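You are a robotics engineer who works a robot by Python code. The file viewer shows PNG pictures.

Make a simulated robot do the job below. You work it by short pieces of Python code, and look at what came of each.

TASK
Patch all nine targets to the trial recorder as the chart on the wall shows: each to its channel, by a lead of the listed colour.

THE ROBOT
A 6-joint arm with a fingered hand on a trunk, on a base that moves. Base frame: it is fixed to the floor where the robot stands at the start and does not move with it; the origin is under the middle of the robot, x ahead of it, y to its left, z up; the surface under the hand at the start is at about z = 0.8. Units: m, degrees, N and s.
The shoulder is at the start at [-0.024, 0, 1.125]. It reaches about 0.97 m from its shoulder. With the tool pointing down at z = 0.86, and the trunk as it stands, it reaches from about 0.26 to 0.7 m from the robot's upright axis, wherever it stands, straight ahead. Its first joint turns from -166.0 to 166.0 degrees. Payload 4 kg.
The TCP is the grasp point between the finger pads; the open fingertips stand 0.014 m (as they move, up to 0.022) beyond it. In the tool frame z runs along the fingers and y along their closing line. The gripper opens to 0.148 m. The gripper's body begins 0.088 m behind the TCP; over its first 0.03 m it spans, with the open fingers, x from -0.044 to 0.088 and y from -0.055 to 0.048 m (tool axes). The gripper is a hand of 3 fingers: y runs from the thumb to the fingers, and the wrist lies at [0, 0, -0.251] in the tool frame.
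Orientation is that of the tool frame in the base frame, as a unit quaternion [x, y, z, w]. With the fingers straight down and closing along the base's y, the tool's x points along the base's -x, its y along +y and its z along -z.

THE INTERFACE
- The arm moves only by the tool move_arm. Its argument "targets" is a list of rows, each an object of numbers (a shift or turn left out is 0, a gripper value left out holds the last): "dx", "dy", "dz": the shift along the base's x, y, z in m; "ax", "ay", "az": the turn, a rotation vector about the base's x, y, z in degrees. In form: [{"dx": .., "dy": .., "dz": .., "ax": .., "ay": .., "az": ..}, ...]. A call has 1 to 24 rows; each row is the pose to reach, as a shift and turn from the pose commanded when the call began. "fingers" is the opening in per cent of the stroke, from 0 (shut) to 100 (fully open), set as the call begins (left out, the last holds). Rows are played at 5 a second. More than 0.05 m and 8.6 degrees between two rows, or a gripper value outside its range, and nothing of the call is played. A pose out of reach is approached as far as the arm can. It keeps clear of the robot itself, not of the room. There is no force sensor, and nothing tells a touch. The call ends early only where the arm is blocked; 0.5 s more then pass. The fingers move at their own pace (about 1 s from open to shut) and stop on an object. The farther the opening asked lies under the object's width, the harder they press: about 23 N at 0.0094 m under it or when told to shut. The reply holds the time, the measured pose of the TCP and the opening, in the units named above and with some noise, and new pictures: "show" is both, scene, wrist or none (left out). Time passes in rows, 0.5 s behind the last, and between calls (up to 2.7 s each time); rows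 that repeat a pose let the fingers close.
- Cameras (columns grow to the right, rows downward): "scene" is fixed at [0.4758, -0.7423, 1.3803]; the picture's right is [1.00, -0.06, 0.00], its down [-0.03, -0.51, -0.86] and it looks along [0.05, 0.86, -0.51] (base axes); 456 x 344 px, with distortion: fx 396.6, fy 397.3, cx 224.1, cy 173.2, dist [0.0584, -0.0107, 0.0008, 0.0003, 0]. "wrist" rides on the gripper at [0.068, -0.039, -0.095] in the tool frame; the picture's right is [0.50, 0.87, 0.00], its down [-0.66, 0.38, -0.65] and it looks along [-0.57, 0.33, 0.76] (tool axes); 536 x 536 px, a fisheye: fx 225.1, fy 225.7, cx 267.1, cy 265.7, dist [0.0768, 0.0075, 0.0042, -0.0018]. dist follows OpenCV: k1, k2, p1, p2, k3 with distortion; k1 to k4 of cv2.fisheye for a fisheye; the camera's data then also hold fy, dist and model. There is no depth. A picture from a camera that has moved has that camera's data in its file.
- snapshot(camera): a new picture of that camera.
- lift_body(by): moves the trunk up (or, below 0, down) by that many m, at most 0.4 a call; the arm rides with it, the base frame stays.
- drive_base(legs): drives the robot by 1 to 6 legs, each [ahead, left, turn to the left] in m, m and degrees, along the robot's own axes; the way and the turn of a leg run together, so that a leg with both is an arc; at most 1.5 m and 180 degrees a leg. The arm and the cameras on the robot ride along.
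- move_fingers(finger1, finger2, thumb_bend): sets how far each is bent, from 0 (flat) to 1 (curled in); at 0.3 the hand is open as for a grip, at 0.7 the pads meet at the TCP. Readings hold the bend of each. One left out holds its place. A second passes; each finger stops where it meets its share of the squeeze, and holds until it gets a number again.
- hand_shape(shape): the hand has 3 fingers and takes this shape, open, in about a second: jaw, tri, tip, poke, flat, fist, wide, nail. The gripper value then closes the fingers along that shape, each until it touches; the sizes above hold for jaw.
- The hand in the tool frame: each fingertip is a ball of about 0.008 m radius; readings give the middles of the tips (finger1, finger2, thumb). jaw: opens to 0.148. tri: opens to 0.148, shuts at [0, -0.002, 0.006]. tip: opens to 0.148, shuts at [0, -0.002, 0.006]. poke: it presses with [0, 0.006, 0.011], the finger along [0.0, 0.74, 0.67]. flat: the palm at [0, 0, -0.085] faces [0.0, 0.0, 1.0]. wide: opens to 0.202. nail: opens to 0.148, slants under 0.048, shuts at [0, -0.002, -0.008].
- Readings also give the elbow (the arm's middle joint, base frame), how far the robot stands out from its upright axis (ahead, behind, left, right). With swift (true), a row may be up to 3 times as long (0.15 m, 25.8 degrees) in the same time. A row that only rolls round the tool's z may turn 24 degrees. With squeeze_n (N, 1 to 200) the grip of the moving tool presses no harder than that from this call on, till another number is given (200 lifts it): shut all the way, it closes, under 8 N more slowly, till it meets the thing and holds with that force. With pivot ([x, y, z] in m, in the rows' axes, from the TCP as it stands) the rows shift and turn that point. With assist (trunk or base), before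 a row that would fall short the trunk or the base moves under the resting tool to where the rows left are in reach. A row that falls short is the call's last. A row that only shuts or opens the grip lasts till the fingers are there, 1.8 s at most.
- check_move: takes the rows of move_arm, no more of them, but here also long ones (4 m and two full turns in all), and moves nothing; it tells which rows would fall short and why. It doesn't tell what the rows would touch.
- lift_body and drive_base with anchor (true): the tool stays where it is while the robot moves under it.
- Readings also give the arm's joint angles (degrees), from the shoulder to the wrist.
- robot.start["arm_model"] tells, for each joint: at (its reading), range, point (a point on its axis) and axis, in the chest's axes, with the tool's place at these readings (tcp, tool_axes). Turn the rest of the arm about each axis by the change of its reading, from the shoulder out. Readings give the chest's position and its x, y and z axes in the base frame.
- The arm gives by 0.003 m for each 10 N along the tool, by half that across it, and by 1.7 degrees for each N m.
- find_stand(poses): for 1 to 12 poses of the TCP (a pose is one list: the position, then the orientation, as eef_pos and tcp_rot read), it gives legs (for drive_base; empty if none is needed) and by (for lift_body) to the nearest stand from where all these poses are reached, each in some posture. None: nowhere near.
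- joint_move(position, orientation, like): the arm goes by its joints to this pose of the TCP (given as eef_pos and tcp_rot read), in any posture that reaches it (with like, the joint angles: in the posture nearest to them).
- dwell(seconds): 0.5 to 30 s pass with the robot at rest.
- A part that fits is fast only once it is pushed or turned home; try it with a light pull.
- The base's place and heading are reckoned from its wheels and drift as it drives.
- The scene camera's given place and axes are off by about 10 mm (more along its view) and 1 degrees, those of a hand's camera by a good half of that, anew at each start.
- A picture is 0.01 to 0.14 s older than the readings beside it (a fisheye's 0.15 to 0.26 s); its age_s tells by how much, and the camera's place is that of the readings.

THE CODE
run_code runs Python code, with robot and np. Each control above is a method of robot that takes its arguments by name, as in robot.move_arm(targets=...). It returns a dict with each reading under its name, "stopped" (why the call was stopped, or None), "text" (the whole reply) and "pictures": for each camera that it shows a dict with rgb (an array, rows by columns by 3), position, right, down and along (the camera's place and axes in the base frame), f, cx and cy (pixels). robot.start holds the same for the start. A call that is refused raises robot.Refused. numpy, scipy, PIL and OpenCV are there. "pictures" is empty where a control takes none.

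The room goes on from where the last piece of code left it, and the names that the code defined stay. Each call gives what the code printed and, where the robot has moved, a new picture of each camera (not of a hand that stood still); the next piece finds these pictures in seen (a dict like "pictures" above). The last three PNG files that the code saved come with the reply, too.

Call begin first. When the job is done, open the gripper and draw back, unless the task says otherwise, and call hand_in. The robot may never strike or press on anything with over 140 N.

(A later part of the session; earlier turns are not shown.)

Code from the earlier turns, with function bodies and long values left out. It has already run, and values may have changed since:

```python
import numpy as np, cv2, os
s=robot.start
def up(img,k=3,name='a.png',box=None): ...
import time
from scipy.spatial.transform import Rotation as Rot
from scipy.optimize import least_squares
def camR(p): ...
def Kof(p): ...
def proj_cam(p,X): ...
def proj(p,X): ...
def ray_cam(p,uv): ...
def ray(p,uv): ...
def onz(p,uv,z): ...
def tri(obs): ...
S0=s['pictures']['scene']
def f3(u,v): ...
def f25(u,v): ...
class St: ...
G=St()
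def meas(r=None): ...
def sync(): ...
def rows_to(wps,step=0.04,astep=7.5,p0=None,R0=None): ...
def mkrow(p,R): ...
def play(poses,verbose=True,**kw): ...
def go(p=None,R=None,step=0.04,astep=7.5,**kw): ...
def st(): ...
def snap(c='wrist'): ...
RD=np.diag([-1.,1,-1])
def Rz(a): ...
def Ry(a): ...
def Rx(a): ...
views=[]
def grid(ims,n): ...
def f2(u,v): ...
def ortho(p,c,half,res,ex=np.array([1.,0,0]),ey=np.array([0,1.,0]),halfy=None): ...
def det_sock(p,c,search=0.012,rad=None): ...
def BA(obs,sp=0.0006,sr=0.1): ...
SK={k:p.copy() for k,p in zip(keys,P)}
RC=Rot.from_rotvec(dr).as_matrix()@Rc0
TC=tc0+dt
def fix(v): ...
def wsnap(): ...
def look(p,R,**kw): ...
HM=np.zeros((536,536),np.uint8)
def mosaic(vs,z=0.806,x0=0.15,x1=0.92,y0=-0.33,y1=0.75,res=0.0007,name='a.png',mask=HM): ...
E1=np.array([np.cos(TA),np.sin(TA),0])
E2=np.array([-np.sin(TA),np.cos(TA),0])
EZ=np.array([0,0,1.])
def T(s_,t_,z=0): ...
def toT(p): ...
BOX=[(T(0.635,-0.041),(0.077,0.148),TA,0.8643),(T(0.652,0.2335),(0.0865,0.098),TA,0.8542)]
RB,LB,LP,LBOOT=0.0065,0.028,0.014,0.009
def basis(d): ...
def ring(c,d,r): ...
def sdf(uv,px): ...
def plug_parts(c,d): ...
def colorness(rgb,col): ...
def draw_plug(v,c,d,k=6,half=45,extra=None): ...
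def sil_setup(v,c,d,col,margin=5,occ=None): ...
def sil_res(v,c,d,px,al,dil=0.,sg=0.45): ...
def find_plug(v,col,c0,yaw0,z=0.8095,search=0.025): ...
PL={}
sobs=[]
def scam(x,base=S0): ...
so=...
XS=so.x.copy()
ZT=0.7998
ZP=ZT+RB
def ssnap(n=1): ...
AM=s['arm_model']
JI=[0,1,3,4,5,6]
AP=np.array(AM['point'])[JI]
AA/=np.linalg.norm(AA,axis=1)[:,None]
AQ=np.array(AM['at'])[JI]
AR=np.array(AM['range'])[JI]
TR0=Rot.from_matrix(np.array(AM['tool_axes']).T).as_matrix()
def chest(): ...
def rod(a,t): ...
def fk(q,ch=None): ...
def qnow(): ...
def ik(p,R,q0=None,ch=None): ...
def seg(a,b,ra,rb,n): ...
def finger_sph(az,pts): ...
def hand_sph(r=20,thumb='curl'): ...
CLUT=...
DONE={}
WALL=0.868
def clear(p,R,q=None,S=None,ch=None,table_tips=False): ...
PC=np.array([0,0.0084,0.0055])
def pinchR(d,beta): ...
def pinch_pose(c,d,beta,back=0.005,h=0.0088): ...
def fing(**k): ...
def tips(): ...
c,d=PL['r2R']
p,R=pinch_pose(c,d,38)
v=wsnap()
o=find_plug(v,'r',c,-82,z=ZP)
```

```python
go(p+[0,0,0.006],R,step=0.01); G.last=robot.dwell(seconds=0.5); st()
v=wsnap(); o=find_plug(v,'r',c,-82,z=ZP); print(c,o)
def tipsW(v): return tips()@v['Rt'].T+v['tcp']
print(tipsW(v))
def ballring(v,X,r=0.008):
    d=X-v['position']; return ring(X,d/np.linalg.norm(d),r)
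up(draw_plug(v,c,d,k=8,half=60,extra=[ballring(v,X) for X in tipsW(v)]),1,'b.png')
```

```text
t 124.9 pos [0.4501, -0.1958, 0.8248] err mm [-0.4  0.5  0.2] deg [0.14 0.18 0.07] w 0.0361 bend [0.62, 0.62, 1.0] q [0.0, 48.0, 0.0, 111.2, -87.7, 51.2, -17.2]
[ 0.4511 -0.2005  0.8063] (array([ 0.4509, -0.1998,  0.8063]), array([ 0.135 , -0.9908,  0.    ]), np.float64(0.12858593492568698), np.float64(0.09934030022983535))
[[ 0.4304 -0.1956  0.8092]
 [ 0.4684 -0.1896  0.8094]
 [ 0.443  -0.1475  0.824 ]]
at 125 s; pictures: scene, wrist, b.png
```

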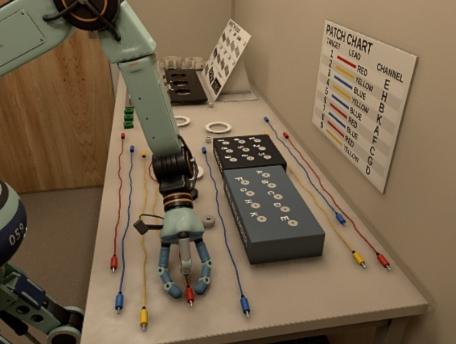

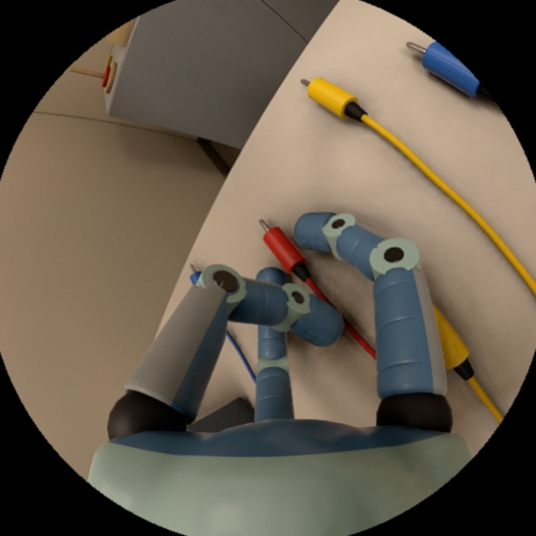

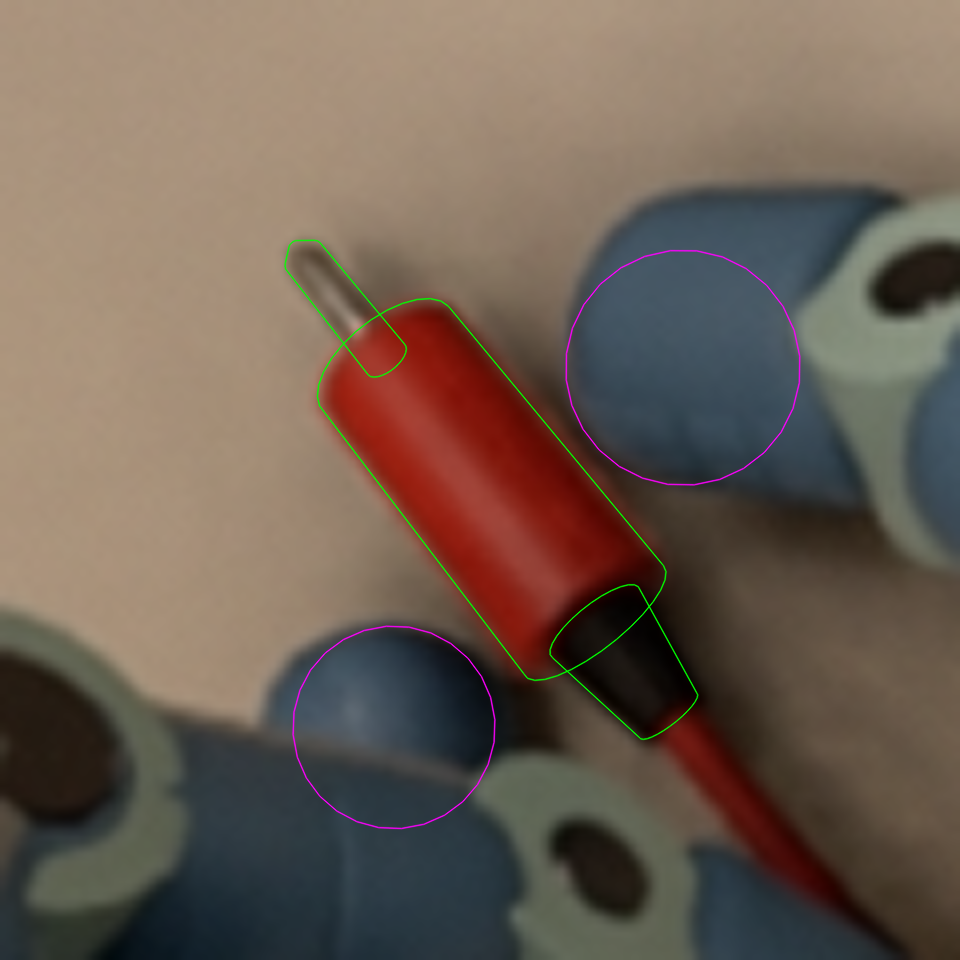

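```python
def wpose(n=6):
    vs=[wsnap() for i in range(n)]
    v=vs[-1]; pos=np.array([w['position'] for w in vs]); R=Rot.from_matrix([camR(w) for w in vs]).mean().as_matrix()
    v['position']=pos.mean(0); v['right'],v['down'],v['along']=R.T; v['Rt']=R@RC.T; v['tcp']=v['position']-v['Rt']@TC; v['sd']=pos.std(0)
    v['rgb']=np.round(np.mean([w['rgb'] for w in vs],0)).astype(np.uint8)
    return v
t0=time.time(); v=wpose(); print(time.time()-t0,v['sd'],v['tcp'],G.p)
fing(finger1=0.635,finger2=0.635); print(tips())
for h in (0.005,0.004,0.003,0.002,0.001):
    go(p+[0,0,h],R); v=wpose(4); st(); print(h,(v['tcp']-G.p)*1e3,tips()[:2].ravel()*1e3,tipsW(v)[:2,2])
```

```text
5.760358095169067 [0. 0. 0.] [ 0.45   -0.1944  0.8222] [ 0.4505 -0.1963  0.8246]
[[ 0.0195  0.0113  0.0068]
 [-0.0189  0.0113  0.0063]
 [ 0.0001  0.0278 -0.0384]]
t 126.1 pos [0.4502, -0.1958, 0.8248] err mm [-0.3  0.5  1.2] deg [0.14 0.18 0.07] w 0.0358 bend [0.63, 0.63, 1.0] q [0.0, 48.0, 0.0, 111.2, -87.7, 51.2, -17.2]
0.005 [-0.5151  1.987  -1.3019] [ 19.5  11.3   6.8 -18.9  11.3   6.3] [0.8093 0.8095]
t 126.8 pos [0.4495, -0.1953, 0.822] err mm [-1.   1.  -0.6] deg [-0.01  0.17  0.07] w 0.0358 bend [0.63, 0.63, 1.0] q [0.0, 48.2, 0.0, 111.1, -87.8, 51.2, -17.0]
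0.004 [-0.3116  3.3414 -1.2067] [ 19.5  11.3   6.8 -18.9  11.3   6.3] [0.8084 0.8085]
t 127.2 pos [0.4502, -0.1954, 0.8214] err mm [-0.3  0.9 -0.2] deg [-0.01  0.17  0.07] w 0.0361 bend [0.63, 0.63, 0.99] q [0.0, 48.4, 0.0, 111.0, -87.9, 51.2, -16.9]
0.003 [-0.0062  3.41   -2.3877] [ 19.5  11.3   6.8 -17.7  10.9   6.5] [0.8062 0.8065]
t 127.9 pos [0.4502, -0.1952, 0.8209] err mm [-0.3  1.1  0.3] deg [0.13 0.29 0.02] w 0.0359 bend [0.63, 0.63, 1.0] q [0.0, 48.5, 0.0, 111.0, -87.9, 51.2, -16.8]
0.002 [-1.0341  3.2284 -1.5795] [ 17.9   9.9   5.8 -18.4   9.7   5.8] [0.8077 0.8077]
t 128.3 pos [0.4501, -0.1956, 0.8209] err mm [-0.4  0.7  1.3] deg [0.13 0.29 0.02] w 0.0367 bend [0.63, 0.63, 1.0] q [0.1, 48.5, 0.0, 111.0, -88.0, 51.2, -16.7]
0.001 [-1.0814  2.8484 -0.6439] [ 16.4  10.6   6.4 -16.4  11.2   6.2] [0.8067 0.8063]
at 128 s; pictures: scene, wrist
```

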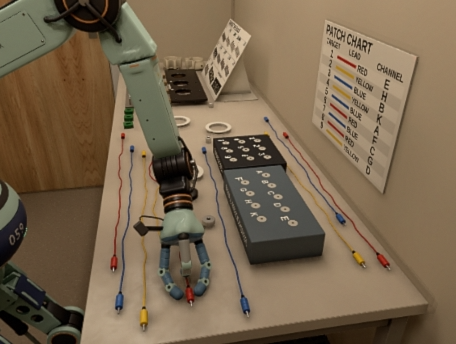

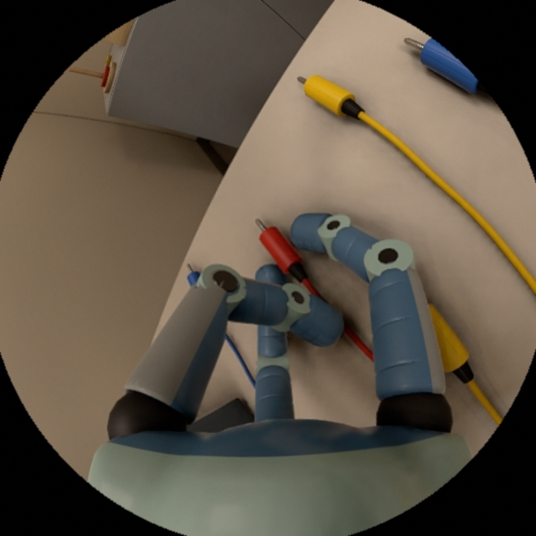

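```python
for w in views:
    Rt=camR(w)@RC.T; t=w['position']-Rt@TC
    print(np.round((t-w['cp'])*1e3,1),np.round((t-w['cp'])@Rt*1e3,1),np.round(np.degrees(Rot.from_matrix(Rt@w['cR'].T).as_rotvec()),2))
print(TC)
go(p+[0,0,0.0025],R)
r=fing(finger1=0.72,finger2=0.72); st(); print(tips()*1e3)
v1=wsnap()
go(p+[0,0,0.03],R,step=0.006); st(); print(tips()*1e3)
v2=wsnap()
up(np.hstack([v1['rgb'][170:330,210:370],v2['rgb'][170:330,210:370]]),5,'a.png')
```

```text
[-1.3  0.7 -0.9] [1.3 0.7 0.9] [0.03 0.04 0.01]
[-0.6  1.3 -1.9] [0.6 1.3 1.9] [0.   0.02 0.02]
[ 0.5  1.7 -1.2] [0.4 1.7 1.2] [ 0.12 -0.13  0.2 ]
[-1.7  0.5 -1.6] [ 2.3 -0.7 -0. ] [ 0.03  0.26 -0.02]
[-1.4  0.6 -0.9] [ 1.7 -0.3  0.3] [ 0.05  0.01 -0.13]
[-1.1 -0.2 -1.1] [-0.2 -1.1  1.1] [ 0.21 -0.12  0.38]
[-1.  -0.2 -0.2] [-0.2 -1.   0.2] [0.02 0.   0.41]
[-1.4 -1.3 -1.3] [-2.   0.8  0.6] [ 0.13  0.02 -0.05]
[-1.6  0.6 -1.3] [-0.9 -1.7  0.9] [-0.08 -0.19 -0.04]
[-1.9  0.2 -0.8] [-1.8  0.5  0.8] [-0.13 -0.08  0.19]
[-1.1  0.2 -1.1] [ 0.7 -1.1  0.9] [ 0.03 -0.13  0.11]
[-0.9 -0.2 -0.9] [ 0.9 -0.6  0.6] [0.12 0.05 0.01]
[-1.5  0.9 -1.4] [0.3 1.7 1.4] [-0.12  0.26  0.1 ]
[-1.3  0.5 -0.3] [0.7 1.2 0.3] [0.05 0.11 0.42]
[-0.9 -0.3 -1.2] [ 0.7 -0.7  1.2] [-0.05  0.12  0.2 ]
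[-0.2  2.9 -1.1] [-2.5  1.6  1. ] [-1.24  0.6  -0.64]
[-0.  -0.3  0.4] [-0.3 -0.  -0.4] [ 0.15 -0.15  0.07]
[-0.2 -0.4 -1.5] [-0.  -0.4  1.5] [-0.1  -0.22  0.11]
[-0.3  1.  -1.4] [0.8 0.7 1.4] [-0.21 -0.23 -0.04]
[-0.3 -0.4 -3. ] [ 0.1 -0.5  3. ] [-0.15 -0.26  0.02]
[-0.6  0.2 -1.4] [-0.2 -0.7  1.4] [ 0.1  -0.25  0.14]
[-2.5  0.6 -2.2] [-2.6  0.3  2.2] [0.33 0.02 0.12]
[-2.2  0.9 -0.8] [-2.5  0.2 -0. ] [-0.04  0.17 -0.01]
[-2.  -0.8  0.2] [-1.3  1.4 -1. ] [-0.14  0.31 -0.15]
[-2.1 -0.3 -0.4] [-1.9  1.  -0.5] [-0.07  0.28 -0.2 ]
[ 0.0651 -0.0419 -0.0957]
t 129.9 pos [0.4501, -0.1958, 0.8209] err mm [-0.4  0.5 -0.2] deg [0.13 0.29 0.02] w 0.0375 bend [0.66, 0.66, 1.0] q [0.1, 48.4, 0.0, 111.0, -88.0, 51.2, -16.8]
[[ 13.    6.6   8.6]
 [-13.1   7.    7. ]
 [  0.   27.8 -38.8]]
t 131.2 pos [0.4506, -0.1968, 0.8477] err mm [ 0.1 -0.5 -0.9] deg [0.13 0.29 0.02] w 0.0378 bend [0.65, 0.66, 1.0] q [0.1, 44.4, 0.0, 112.7, -86.2, 51.3, -19.8]
[[ 13.5   6.5   8.8]
 [-11.6   6.1   7.3]
 [  0.   27.8 -38.8]]
at 131 s; pictures: scene, wrist, a.png
```

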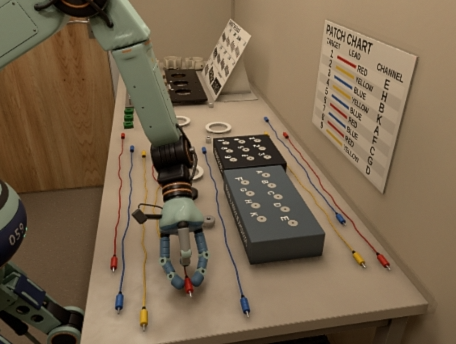

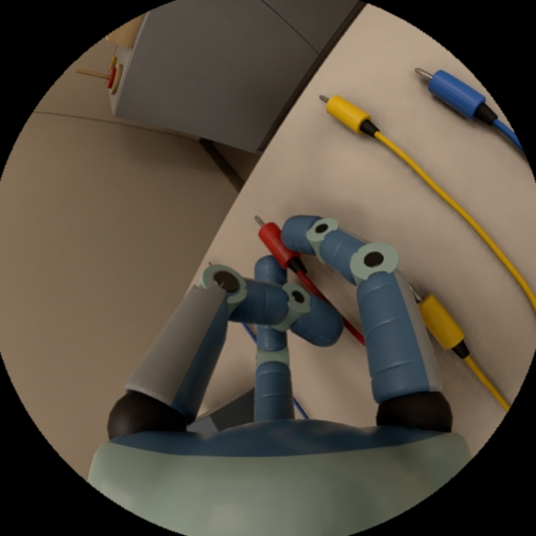

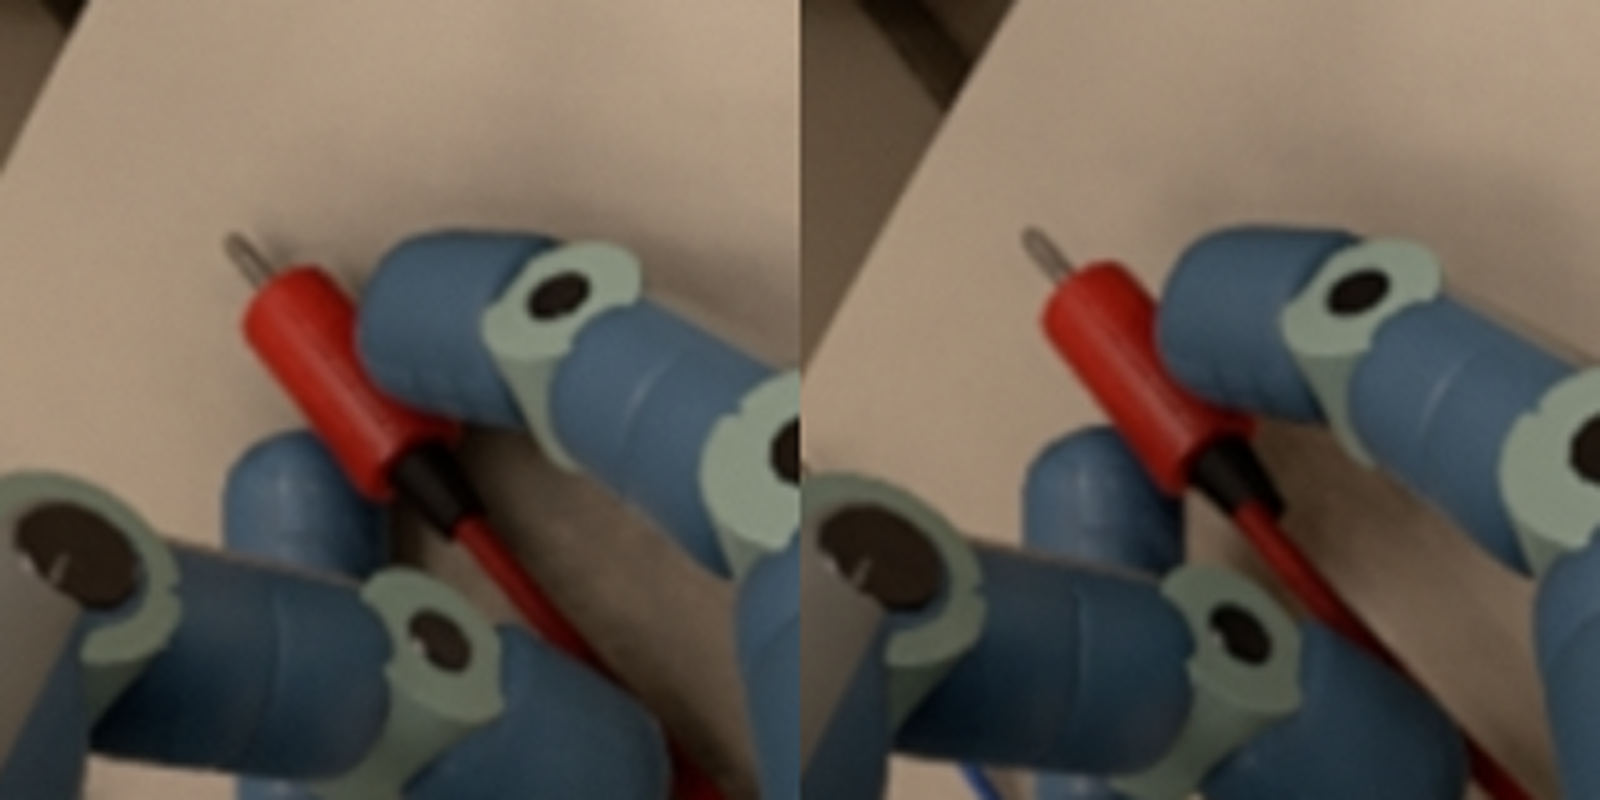

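```python
def toolview(v):
    w=dict(v); w['position']=TC.copy(); w['right'],w['down'],w['along']=RC.T; return w
def occ_f1(v):
    # finger 1 hides part of the barrel: find its outline by colour near its known place
    poly=np.array([(279.5,238),(281,226),(290,213),(330,210),(330,262),(305,257),(292,254),(284,249)])
    return lambda px: sdf(poly,px)<0.5
def un5(x,d0):
    a,b=basis(d0); d=d0+a*x[3]+b*x[4]; return x[:3],d/np.linalg.norm(d)
def fit_hand(v,col,c0,d0,sp=0.001,sa=2.,dil0=None,occ=None,iters=3,prior=None):
    w=toolview(v); dil0={'r':0.,'y':0.,'b':-0.2}[col] if dil0 is None else dil0
    cp,dp=prior or (c0,d0)
    x=np.r_[c0,0,0,dil0]; occ=occ or occ_f1(v)
    for it in range(iters):
        px,al=sil_setup(w,*un5(x,d0),col,6 if it==0 else 3,occ)
        def f(x):
            c,d=un5(x,d0); r=sil_res(w,c,d,px,al,x[5])/0.25
            r=np.sign(r)*np.sqrt(2*(np.sqrt(1+r*r)-1))
            return np.r_[r,(c-cp)/sp,(d-dp)/np.radians(sa),(x[5]-dil0)/0.3]
        so=least_squares(f,x,x_scale=[1e-3]*3+[0.05,0.05,1]); x=so.x
    c,d=un5(x,d0); return c,d,np.sqrt(np.mean(sil_res(w,c,d,px,al,x[5])**2)),x[5]
def desc(c,d): return 'c %s tip %s beta %.1f side %.1f'%(np.round(c*1e3,1),np.round((c+d*0.028)*1e3,1),np.degrees(np.arctan2(-d[1],d[2])),np.degrees(np.arcsin(d[0])))
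px,al=sil_setup(v1,c,d,'r',5,occ_f1(v1))
def fit_table(v,col,c,d,occ=None):
    x=np.array([c[0],c[1],np.arctan2(d[1],d[0]),0])
    def un(x): return np.array([x[0],x[1],ZP]),np.array([np.cos(x[2]),np.sin(x[2]),0])
    for it in range(3):
        px,al=sil_setup(v,*un(x),col,6 if it==0 else 3,occ)
        so=least_squares(lambda x:sil_res(v,*un(x),px,al,x[3]),x,x_scale=[1e-3,1e-3,0.05,1],loss='soft_l1',f_scale=0.2); x=so.x
    return un(x)+(np.sqrt(np.mean(so.fun**2)),x[3])
o=fit_table(v1,'r',c,d,occ_f1(v1)); ct=(o[0]-v1['tcp'])@v1['Rt']; dt_=o[1]@v1['Rt']; print(o,desc(ct,dt_))
for vv in (v1,v2):
    for sp,sa in ((0.001,2),(0.01,20)):
        h=fit_hand(vv,'r',ct,dt_,sp,sa); print(sp,desc(*h[:2]),h[2:])
go(p+[0,0,0.12],R,step=0.02)
R2=Rot.from_rotvec(np.cross(d,-EZ)*np.pi/2).as_matrix()@R
go(p+[0,0,0.12],R2); G.last=robot.dwell(seconds=0.5); st(); print(tips()*1e3)
v3=wsnap()
for sp,sa in ((0.001,2),(0.01,20)):
    h=fit_hand(v3,'r',ct,dt_,sp,sa); print(sp,desc(*h[:2]),h[2:])
up(np.hstack([draw_plug(toolview(v2),*fit_hand(v2,'r',ct,dt_)[:2],k=8),draw_plug(toolview(v3),*h[:2],k=8)]),1,'a.png')
```

```text
(array([ 0.45  , -0.2017,  0.8063]), array([ 0.1516, -0.9884,  0.    ]), np.float64(0.13288871255872736), np.float64(-0.01856858927361895)) c [ 0.6  5.1 14.2] tip [  0.4 -12.1  36.3] beta 38.0 side -0.2
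0.001 c [ 0.6  5.1 14.2] tip [  0.3 -11.8  36.5] beta 37.2 side -0.6 (np.float64(0.13184069055712638), np.float64(-0.029451851732841604))
0.01 c [ 0.9  4.9 13.7] tip [  0.4 -11.8  36.1] beta 36.6 side -1.0 (np.float64(0.13141452853481508), np.float64(-0.07729581288298937))
0.001 c [ 0.1  5.1 15.9] tip [  0.4 -12.1  38. ] beta 38.0 side 0.6 (np.float64(0.14014401220234585), np.float64(-0.21920480221866723))
0.01 c [-1.7  6.4 18.9] tip [ -0.3 -12.1  39.9] beta 41.2 side 2.8 (np.float64(0.1409271672092722), np.float64(0.05359819965553888))
t 136.0 pos [0.4491, -0.1965, 0.939] err mm [-1.4 -0.2  0.4] deg [ 0.04 -0.15  0.16] w 0.0379 bend [0.65, 0.66, 1.0] q [35.5, 45.4, 0.0, 78.2, 30.8, 81.0, -148.2]
[[ 14.5   6.4   7.7]
 [-11.6   6.1   7.3]
 [  0.1  28.5 -39. ]]
0.001 c [ 1.3  3.2 13.7] tip [  1.6 -17.9  32.2] beta 48.9 side 0.5 (np.float64(0.11047941064244177), np.float64(-0.3700221936439046))
0.01 c [ 0.7  3.5 14.8] tip [  2.1 -18.8  31.7] beta 52.8 side 2.8 (np.float64(0.10729703773327796), np.float64(-0.30575140108630416))
at 136 s; pictures: scene, wrist, a.png
```

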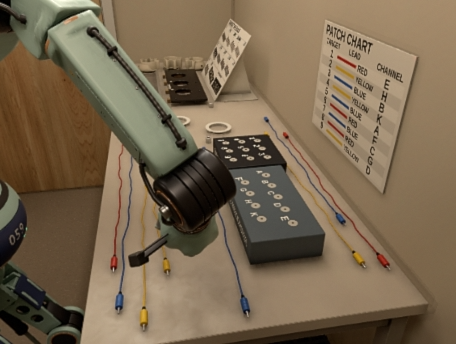

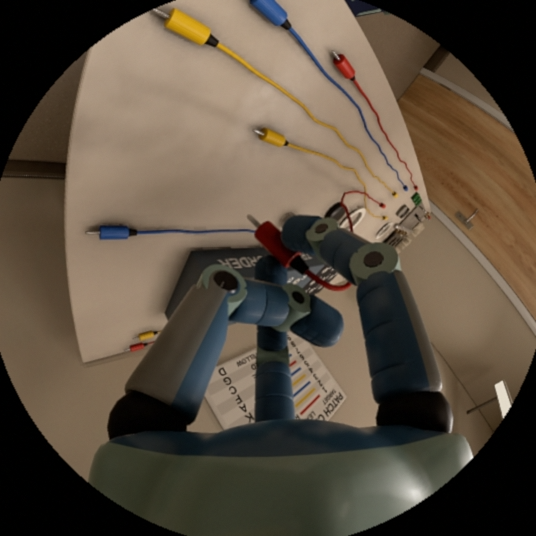

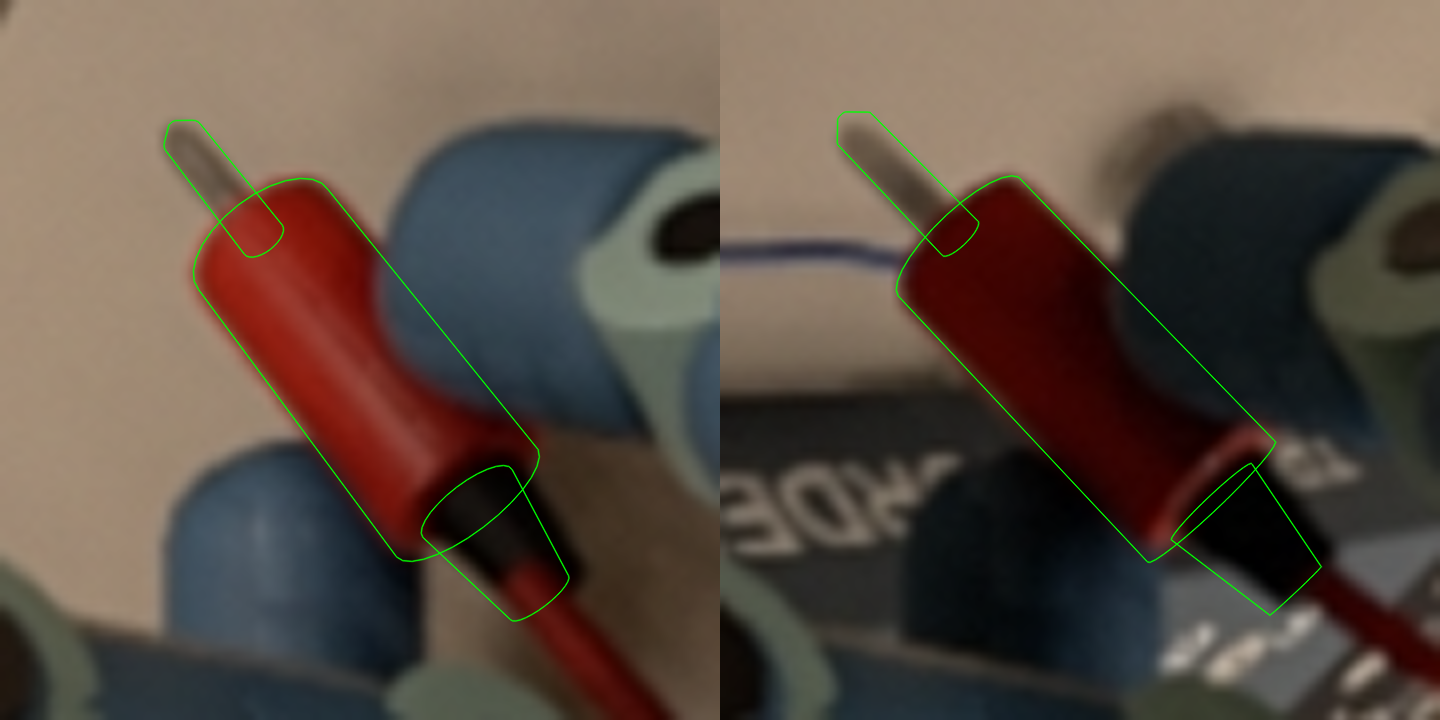

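```python
hc,hd=h[:2]
for i in range(3):
    G.last=robot.dwell(seconds=3); v=wsnap(); h=fit_hand(v,'r',hc,hd,0.002,6); print(G.last['clock'],desc(*h[:2]),h[2:],tips()[:2].ravel()*1e3)
up(draw_plug(toolview(v),*h[:2],k=8),1,'a.png')
```

```text
139.0 c [ 0.6  3.6 15.1] tip [  2.  -18.8  31.9] beta 53.1 side 3.0 (np.float64(0.10678210984145337), np.float64(-0.27467733862073174)) [ 14.5   6.4   7.7 -11.6   6.1   7.3]
142.0 c [ 0.5  3.6 15.1] tip [  2.  -18.7  32. ] beta 52.8 side 3.0 (np.float64(0.10625593075060003), np.float64(-0.27355837875812006)) [ 14.5   6.4   7.7 -11.6   6.1   7.3]
145.0 c [ 0.6  3.6 15.1] tip [  2.  -18.7  32. ] beta 52.8 side 2.9 (np.float64(0.10668463128137436), np.float64(-0.2788442935157264)) [ 14.5   6.4   7.7 -11.6   6.1   7.3]
at 145 s; pictures: scene, wrist, a.png
```

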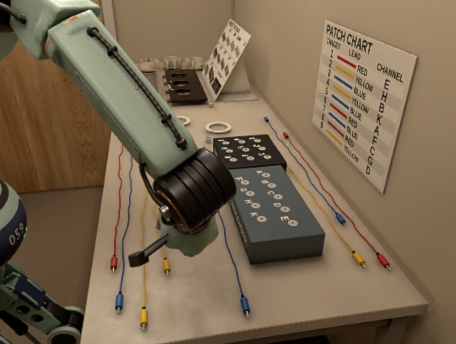

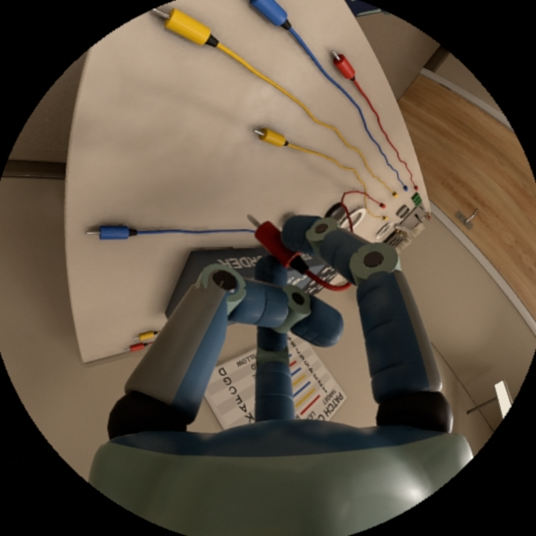

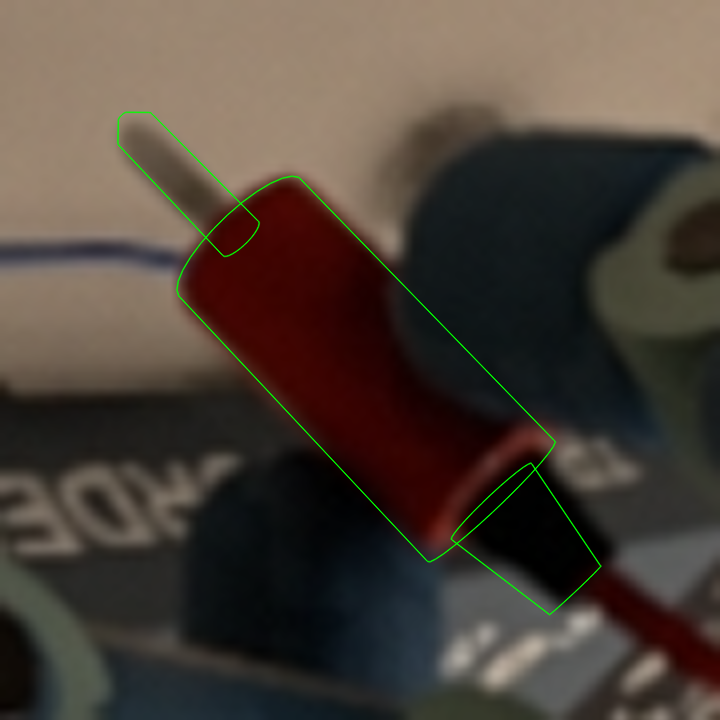

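```python
ims=[]
def chk(tag='',col='r'):
    global hc,hd
    G.last=robot.dwell(seconds=0.5); v=wsnap(); h=fit_hand(v,col,hc,hd,0.002,10); hc,hd=h[:2]
    print(tag,G.last['clock'],desc(*h[:2]),np.round(h[2:],2),tips()[:2].ravel()*1e3); ims.append(draw_plug(toolview(v),*h[:2],k=4,half=50)); return v
for a in (45,0,45,90,105,120):
    go(p+[0,0,0.12],Rot.from_rotvec(np.cross(d,-EZ)*np.radians(a)).as_matrix()@R,astep=5); chk(a)
up(grid(ims,3),1,'a.png')
```

```text
45 147.7 c [ 0.5  3.7 15.6] tip [  3.  -18.2  32.8] beta 51.8 side 5.2 [ 0.1  -0.33] [ 14.5   6.4   7.7 -11.6   6.1   7.3]
0 150.4 c [-0.1  4.4 17.4] tip [  2.9 -18.5  33.3] beta 55.2 side 6.1 [0.16 0.26] [ 14.5   6.4   7.7 -11.6   6.1   7.3]
45 153.0 c [ 1.1  3.3 14.8] tip [  3.7 -19.   31.5] beta 53.2 side 5.4 [ 0.1  -0.41] [ 14.5   6.4   7.7 -11.6   6.1   7.3]
90 155.8 c [ 1.8  2.5 13.6] tip [  2.5 -20.6  29.4] beta 55.6 side 1.3 [ 0.11 -0.35] [ 14.5   6.4   7.7 -11.6   6.1   7.3]
105 157.3 c [ 9.7  9.6 15.4] tip [ 0.4 13.1 41.6] beta -7.5 side -19.5 [ 0.03 -0.2 ] [10.8  5.8  7.1 -8.3  6.6  6. ]
120 159.0 c [10.1  9.9 15.5] tip [ 0.4 14.2 41.4] beta -9.5 side -20.2 [ 0.01 -0.01] [10.8  5.8  7.1 -8.3  6.6  6. ]
at 159 s; pictures: scene, wrist, a.png
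```

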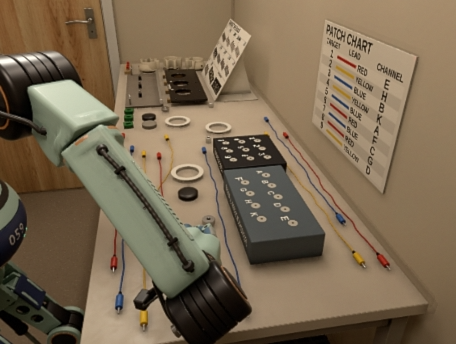

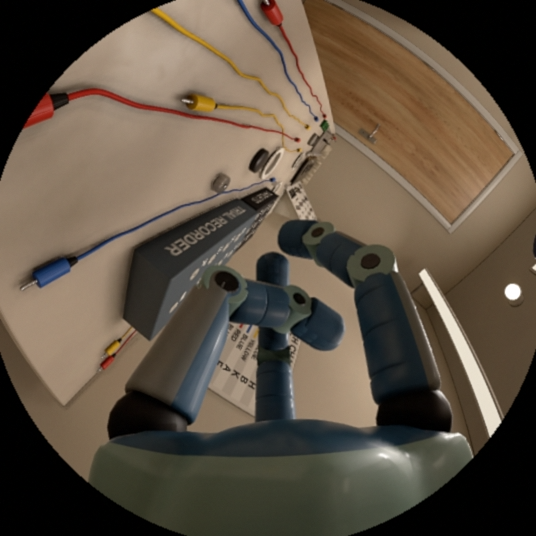

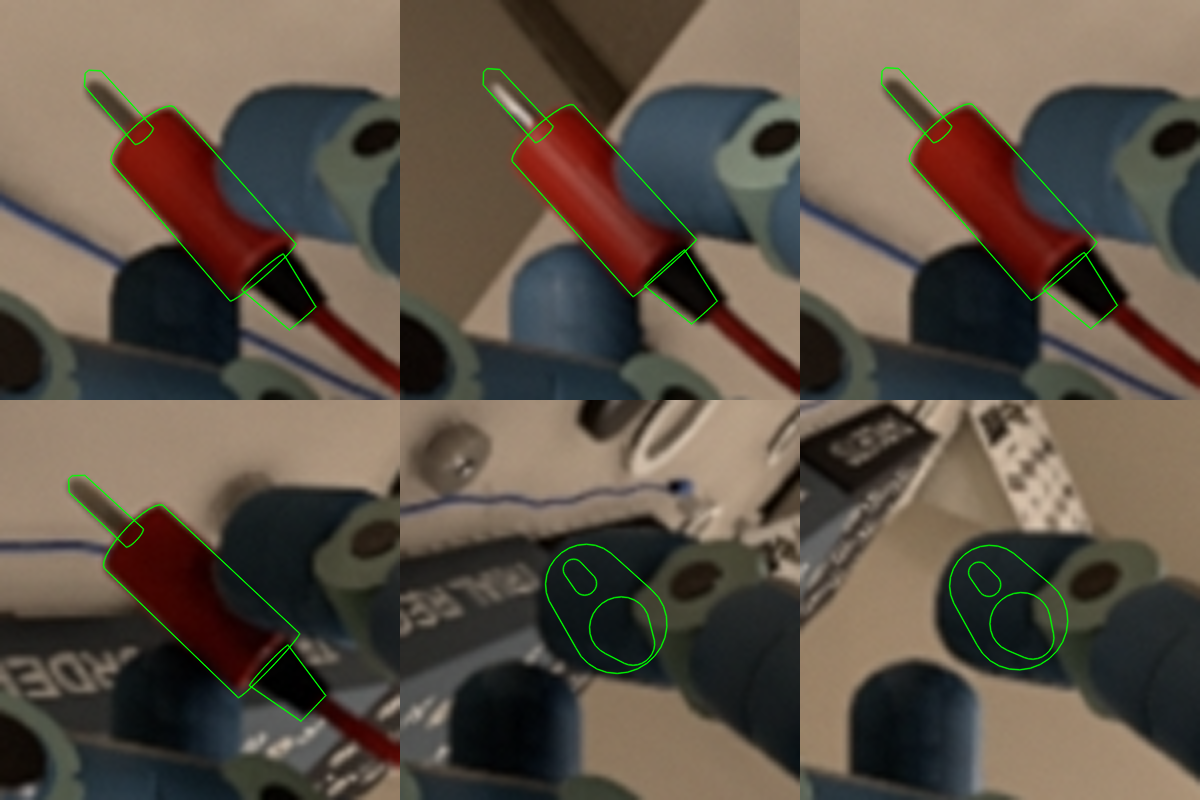

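```python
print(G.last['text'])
go([0.45,-0.17,0.95],RD); st()
G.last=robot.hand_shape(shape='jaw'); go(fingers=100)
va=look([0.46,-0.17,0.92],Rz(-30)@RD)
vb=look([0.46,0.1,1.0],Rz(-30)@RD)
vc=look([0.44,0.35,1.0],Rz(-30)@RD)
go([0.5,0.1,1.15],Rz(-30)@RD)
mosaic([va,vb,vc],z=ZP,x1=0.75,y1=0.6)
```

```text
clock: 159.0
eef_pos: [0.4496, -0.196, 0.9372]
tcp_rot: [-0.063, 0.826, 0.558, -0.039]
width: 0.0372
shape: fingers
bend: [0.67, 0.68, 1.0]
fingertips: [[0.0108, 0.0058, 0.0071], [-0.0083, 0.0066, 0.006], [0.0005, 0.0279, -0.0392]]
joint angles: [39.6, 65.1, 0.0, 56.5, 44.2, 110.5, -148.3]
elbow: [0.2636, -0.2281, 1.2101]
trunk travel left (down, up): [-0.275, 0.042]
robot x, y, heading: [0.0001, -0.0007, -0.1]
stands out: [0.543, 0.278, 0.338, 0.484]
chest position: [-0.0543, -0.0003, 1.1299]
chest axes: [[0.9912, 0.0, -0.1322], [0.0, 1.0, 0.0], [0.1322, 0.0, 0.9912]]
t 161.5 pos [0.4477, -0.171, 0.9491] err mm [-2.3 -1.  -0.9] deg [-0.23  0.23 -0.  ] w 0.0386 bend [0.67, 0.68, 1.0] q [20.2, 25.6, 0.0, 102.7, 3.4, 44.7, -112.5]
t 164.9 pos [0.4595, -0.1699, 0.9201] err mm [-0.5  0.1  0.1] deg [-0.05  0.25  0.34] w 0.1473 bend [0.3, 0.3, 0.3] q [19.7, 29.6, 0.0, 101.4, 3.6, 42.0, -82.6]
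t 167.5 pos [0.4605, 0.0986, 1.0005] err mm [ 0.5 -1.4  0.5] deg [-0.05  0.25  0.34] w 0.1473 bend [0.3, 0.3, 0.3] q [-12.1, 19.6, 0.0, 102.5, -2.1, 50.6, -47.0]
t 169.8 pos [0.4413, 0.3509, 0.9991] err mm [ 1.3  0.9 -0.9] deg [-0.05  0.25  0.34] w 0.1473 bend [0.3, 0.3, 0.3] q [-38.3, 33.0, 0.0, 81.5, -5.4, 59.9, -19.6]
at 172 s; pictures: scene, wrist, a.png
```

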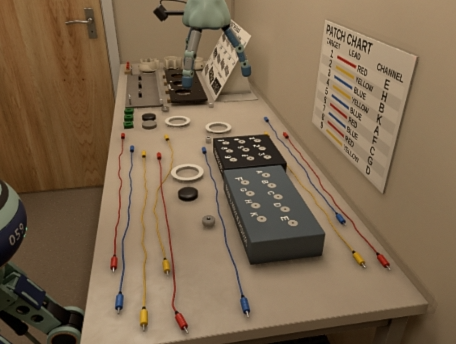

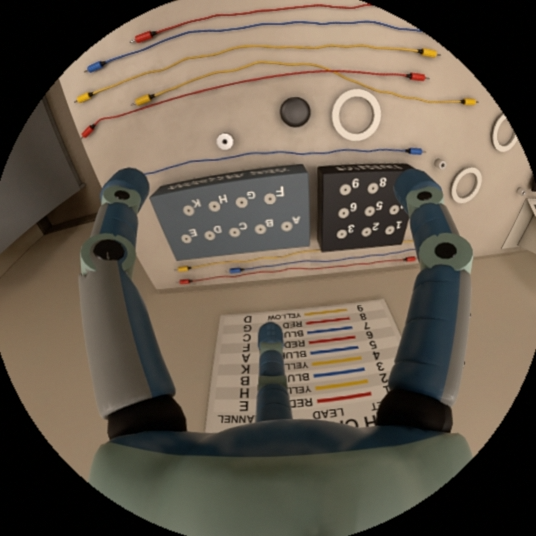

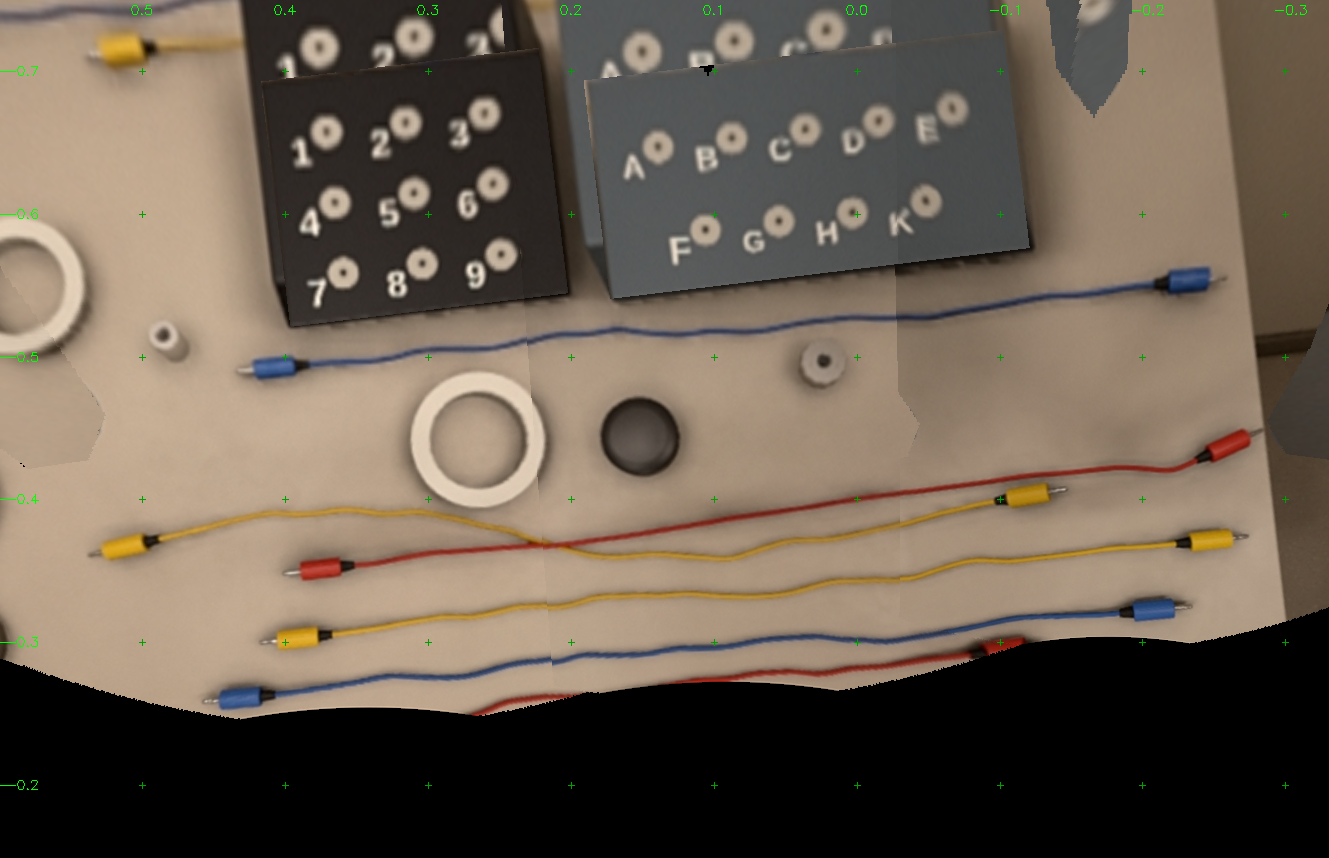

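```python
def preshape(b=0.62):
    fing(finger1=0.55,finger2=0.55,thumb_bend=0.7); fing(thumb_bend=1.0); fing(finger1=b,finger2=b)
o=find_plug(va,'r',(0.44,-0.26),-65,z=ZP); print(o); c,d=o[:2]
go([0.46,-0.1,1.05],RD); preshape()
p,R=pinch_pose(c,d,38,back=0.001)
go(p+[0,0,0.1],R); go(p+[0,0,0.012],R,step=0.02); G.last=robot.dwell(seconds=0.5); st()
v=wsnap(); ref=v; o=fit_table(v,'r',c,d,lambda px:sdf(np.array([(292,232),(296,218),(310,208),(340,210),(340,262),(310,254)]),px)<1); print(o)
def track(ref,v,box):
    x0,y0,x1,y1=box; a=cv2.cvtColor(ref['rgb'],cv2.COLOR_RGB2GRAY).astype(np.float32); b=cv2.cvtColor(v['rgb'],cv2.COLOR_RGB2GRAY).astype(np.float32)
    m=cv2.matchTemplate(b[y0-20:y1+20,x0-20:x1+20],a[y0:y1,x0:x1],cv2.TM_CCOEFF_NORMED); j,i=np.unravel_index(m.argmax(),m.shape)
    W=np.array([[1,0,x0-20+i],[0,1,y0-20+j]],np.float32)
    try: _,W=cv2.findTransformECC(a[y0:y1,x0:x1],b,W,cv2.MOTION_TRANSLATION,(3,50,1e-5),None,1)
    except: pass
    return np.round(W[:,2]-[x0,y0],2)
seq=[]
for h in (0.009,0.007,0.006,0.005,0.004,0.003,0.002,0.001,0.0):
    go(p+[0,0,h],R); G.last=robot.dwell(seconds=0.5); v=wsnap(); seq.append(v)
    o=fit_table(v,'r',*o[:2]); 
    print(h,'camerr',np.round((v['tcp']-G.p)*1e3,1),'eef',np.round((meas()[0]-G.p)*1e3,1),'plug px',np.round(proj(v,o[0])[0],2),'K2',track(ref,v,(328,214,352,234)),'tips',tips()[:2].ravel()*1e3)
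up(np.hstack([seq[1]['rgb'][170:330,210:370],seq[-1]['rgb'][170:330,210:370]]),5,'a.png')
```

```text
(array([ 0.4378, -0.2581,  0.8063]), array([ 0.4162, -0.9093,  0.    ]), np.float64(0.11074035142124193), np.float64(-0.18162315106699842))
t 180.9 pos [0.4372, -0.257, 0.8298] err mm [-0.5  0.9 -0.8] deg [ 0.13  0.25 -0.17] w 0.0364 bend [0.62, 0.62, 1.0] q [11.1, 44.7, 0.0, 122.6, -122.2, 47.6, -4.8]
(array([ 0.4367, -0.2575,  0.8063]), array([ 0.4139, -0.9103,  0.    ]), np.float64(0.1468875393346811), np.float64(-0.1254360382946693))
0.009 camerr [-0.5  2.4 -3.1] eef [-1.1 -0.5 -0.3] plug px [291.76 252.03] K2 [0.   0.01] tips [ 20.8  11.3   6.6 -20.1  11.4   6. ]
0.007 camerr [-1.1  1.6 -2.9] eef [-0.1  0.2 -2. ] plug px [289.99 252.26] K2 [0.01 0.01] tips [ 20.8  11.3   6.6 -20.1  11.4   6. ]
0.006 camerr [-0.7  3.4 -2. ] eef [-0.9 -0.1 -0.7] plug px [289.02 252.41] K2 [-0.02  0.02] tips [ 20.8  11.3   6.6 -20.1  11.4   6. ]
0.005 camerr [-0.7  2.5 -1.7] eef [ 0.1  0.1 -2.6] plug px [288.04 252.55] K2 [-0.01  0.01] tips [ 20.8  11.3   6.6 -20.1  11.4   6. ]
0.004 camerr [ 0.2  2.6 -1.6] eef [-0.2 -0.8 -1. ] plug px [286.96 252.56] K2 [0.   0.01] tips [ 20.8  11.3   6.6 -20.3  11.1   5.4]
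0.003 camerr [-0.7  2.7 -1.4] eef [-0.6 -0.1 -0.4] plug px [286.26 252.44] K2 [-0.3   1.05] tips [ 18.4  11.1   5.4 -20.3  11.1   5.4]
0.002 camerr [-0.5  2.9  0. ] eef [-0.4  0.1  1. ] plug px [287.03 252.07] K2 [-1.96 -1.75] tips [ 21.5   9.7   7.8 -18.9  12.3   6.5]
0.001 camerr [-1.6  2.5  0.3] eef [-1.  -0.3  0.4] plug px [285.14 253.62] K2 [2.39 2.22] tips [ 17.9  12.1   3.9 -20.1   9.8   6.1]
0.0 camerr [-0.1  2.6  0.5] eef [-0.3  1.   0.3] plug px [284.56 252.63] K2 [-6.1  -2.39] tips [ 20.7   8.1   7.8 -17.9  11.4   4.3]
at 190 s; pictures: scene, wrist, a.png
```

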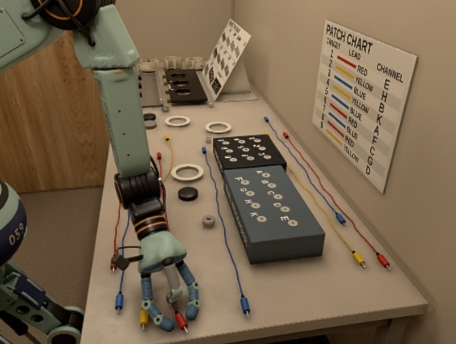

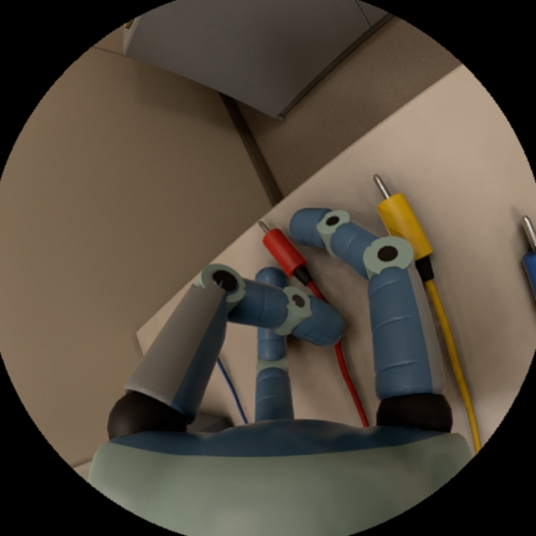

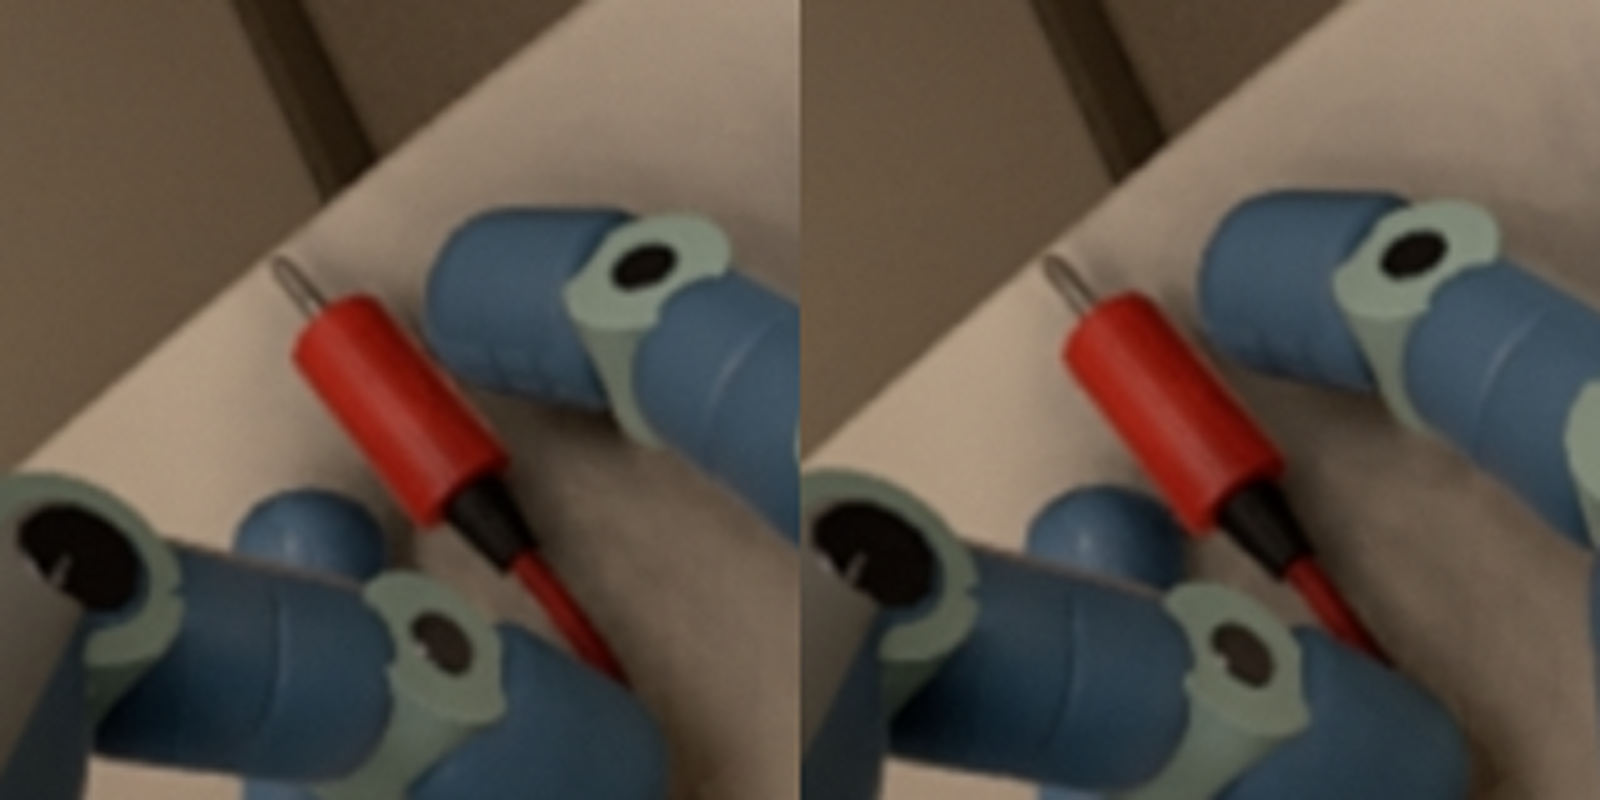

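```python
go(p+[0,0,0.0045],R); 
fing(finger1=0.645,finger2=0.645); G.last=robot.dwell(seconds=0.5); ref=wsnap(); print(tips()[:2].ravel()*1e3)
def log(tag):
    global o
    G.last=robot.dwell(seconds=0.5); v=wsnap(); seq.append(v)
    o=fit_table(v,'r',*o[:2],occ_f1(v)); 
    print(tag,'camerr',np.round((v['tcp']-G.p)*1e3,1),'plug px',np.round(proj(v,o[0])[0],2),'K2',track(ref,v,(316,217,340,237)),'f2',track(ref,v,(252,256,284,276)),'tips',tips()[:2].ravel()*1e3); return v
seq=[]
for h in (0.003,0.002,0.001):
    go(p+[0,0,h],R); log(h)
fing(finger1=0.72,finger2=0.72); log('closed'); log('closed')
for h in (0.0,-0.001):
    go(p+[0,0,h],R); log(h)
up(grid([v['rgb'][190:300,230:350] for v in seq],4),3.4,'a.png')
```

```text
[ 15.3   8.6   6.  -17.5   8.9   5.8]
0.003 camerr [-0.8  1.5 -2.2] plug px [285.64 253.1 ] K2 [0.01 0.02] f2 [-0.31  0.22] tips [ 15.3   8.6   6.  -17.5   8.9   5.8]
0.002 camerr [-0.8  1.9 -1.5] plug px [284.88 252.7 ] K2 [-0.14 -0.36] f2 [-0.43 -0.55] tips [ 17.2   8.7   6.1 -16.3   8.2   5.8]
0.001 camerr [-2.   2.7 -0.6] plug px [284.06 252.23] K2 [ 0.07 -1.08] f2 [-1.11 -1.91] tips [ 15.8   8.7   5.8 -16.3   9.3   5.4]
closed camerr [-1.8  2.5 -0.8] plug px [280.6  251.66] K2 [-11.67   4.08] f2 [-1.79 -3.49] tips [ 11.7   7.9   8.3 -14.1   8.7   6.1]
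closed camerr [-1.8  2.5 -0.8] plug px [280.58 251.64] K2 [-11.68   4.07] f2 [-1.76 -3.49] tips [ 11.7   7.9   8.3 -14.1   8.7   6.1]
0.0 camerr [-0.8  2.3 -0.7] plug px [279.84 251.53] K2 [-12.26   3.95] f2 [-2.33 -3.53] tips [ 12.3   6.1   6.8 -13.7   6.6   5.9]
-0.001 camerr [-1.8  2.1 -1.1] plug px [278.22 251.34] K2 [-13.62   3.55] f2 [-3.84 -3.54] tips [ 12.3   6.1   6.8 -13.4   6.    5.6]
at 200 s; pictures: scene, wrist, a.png
```

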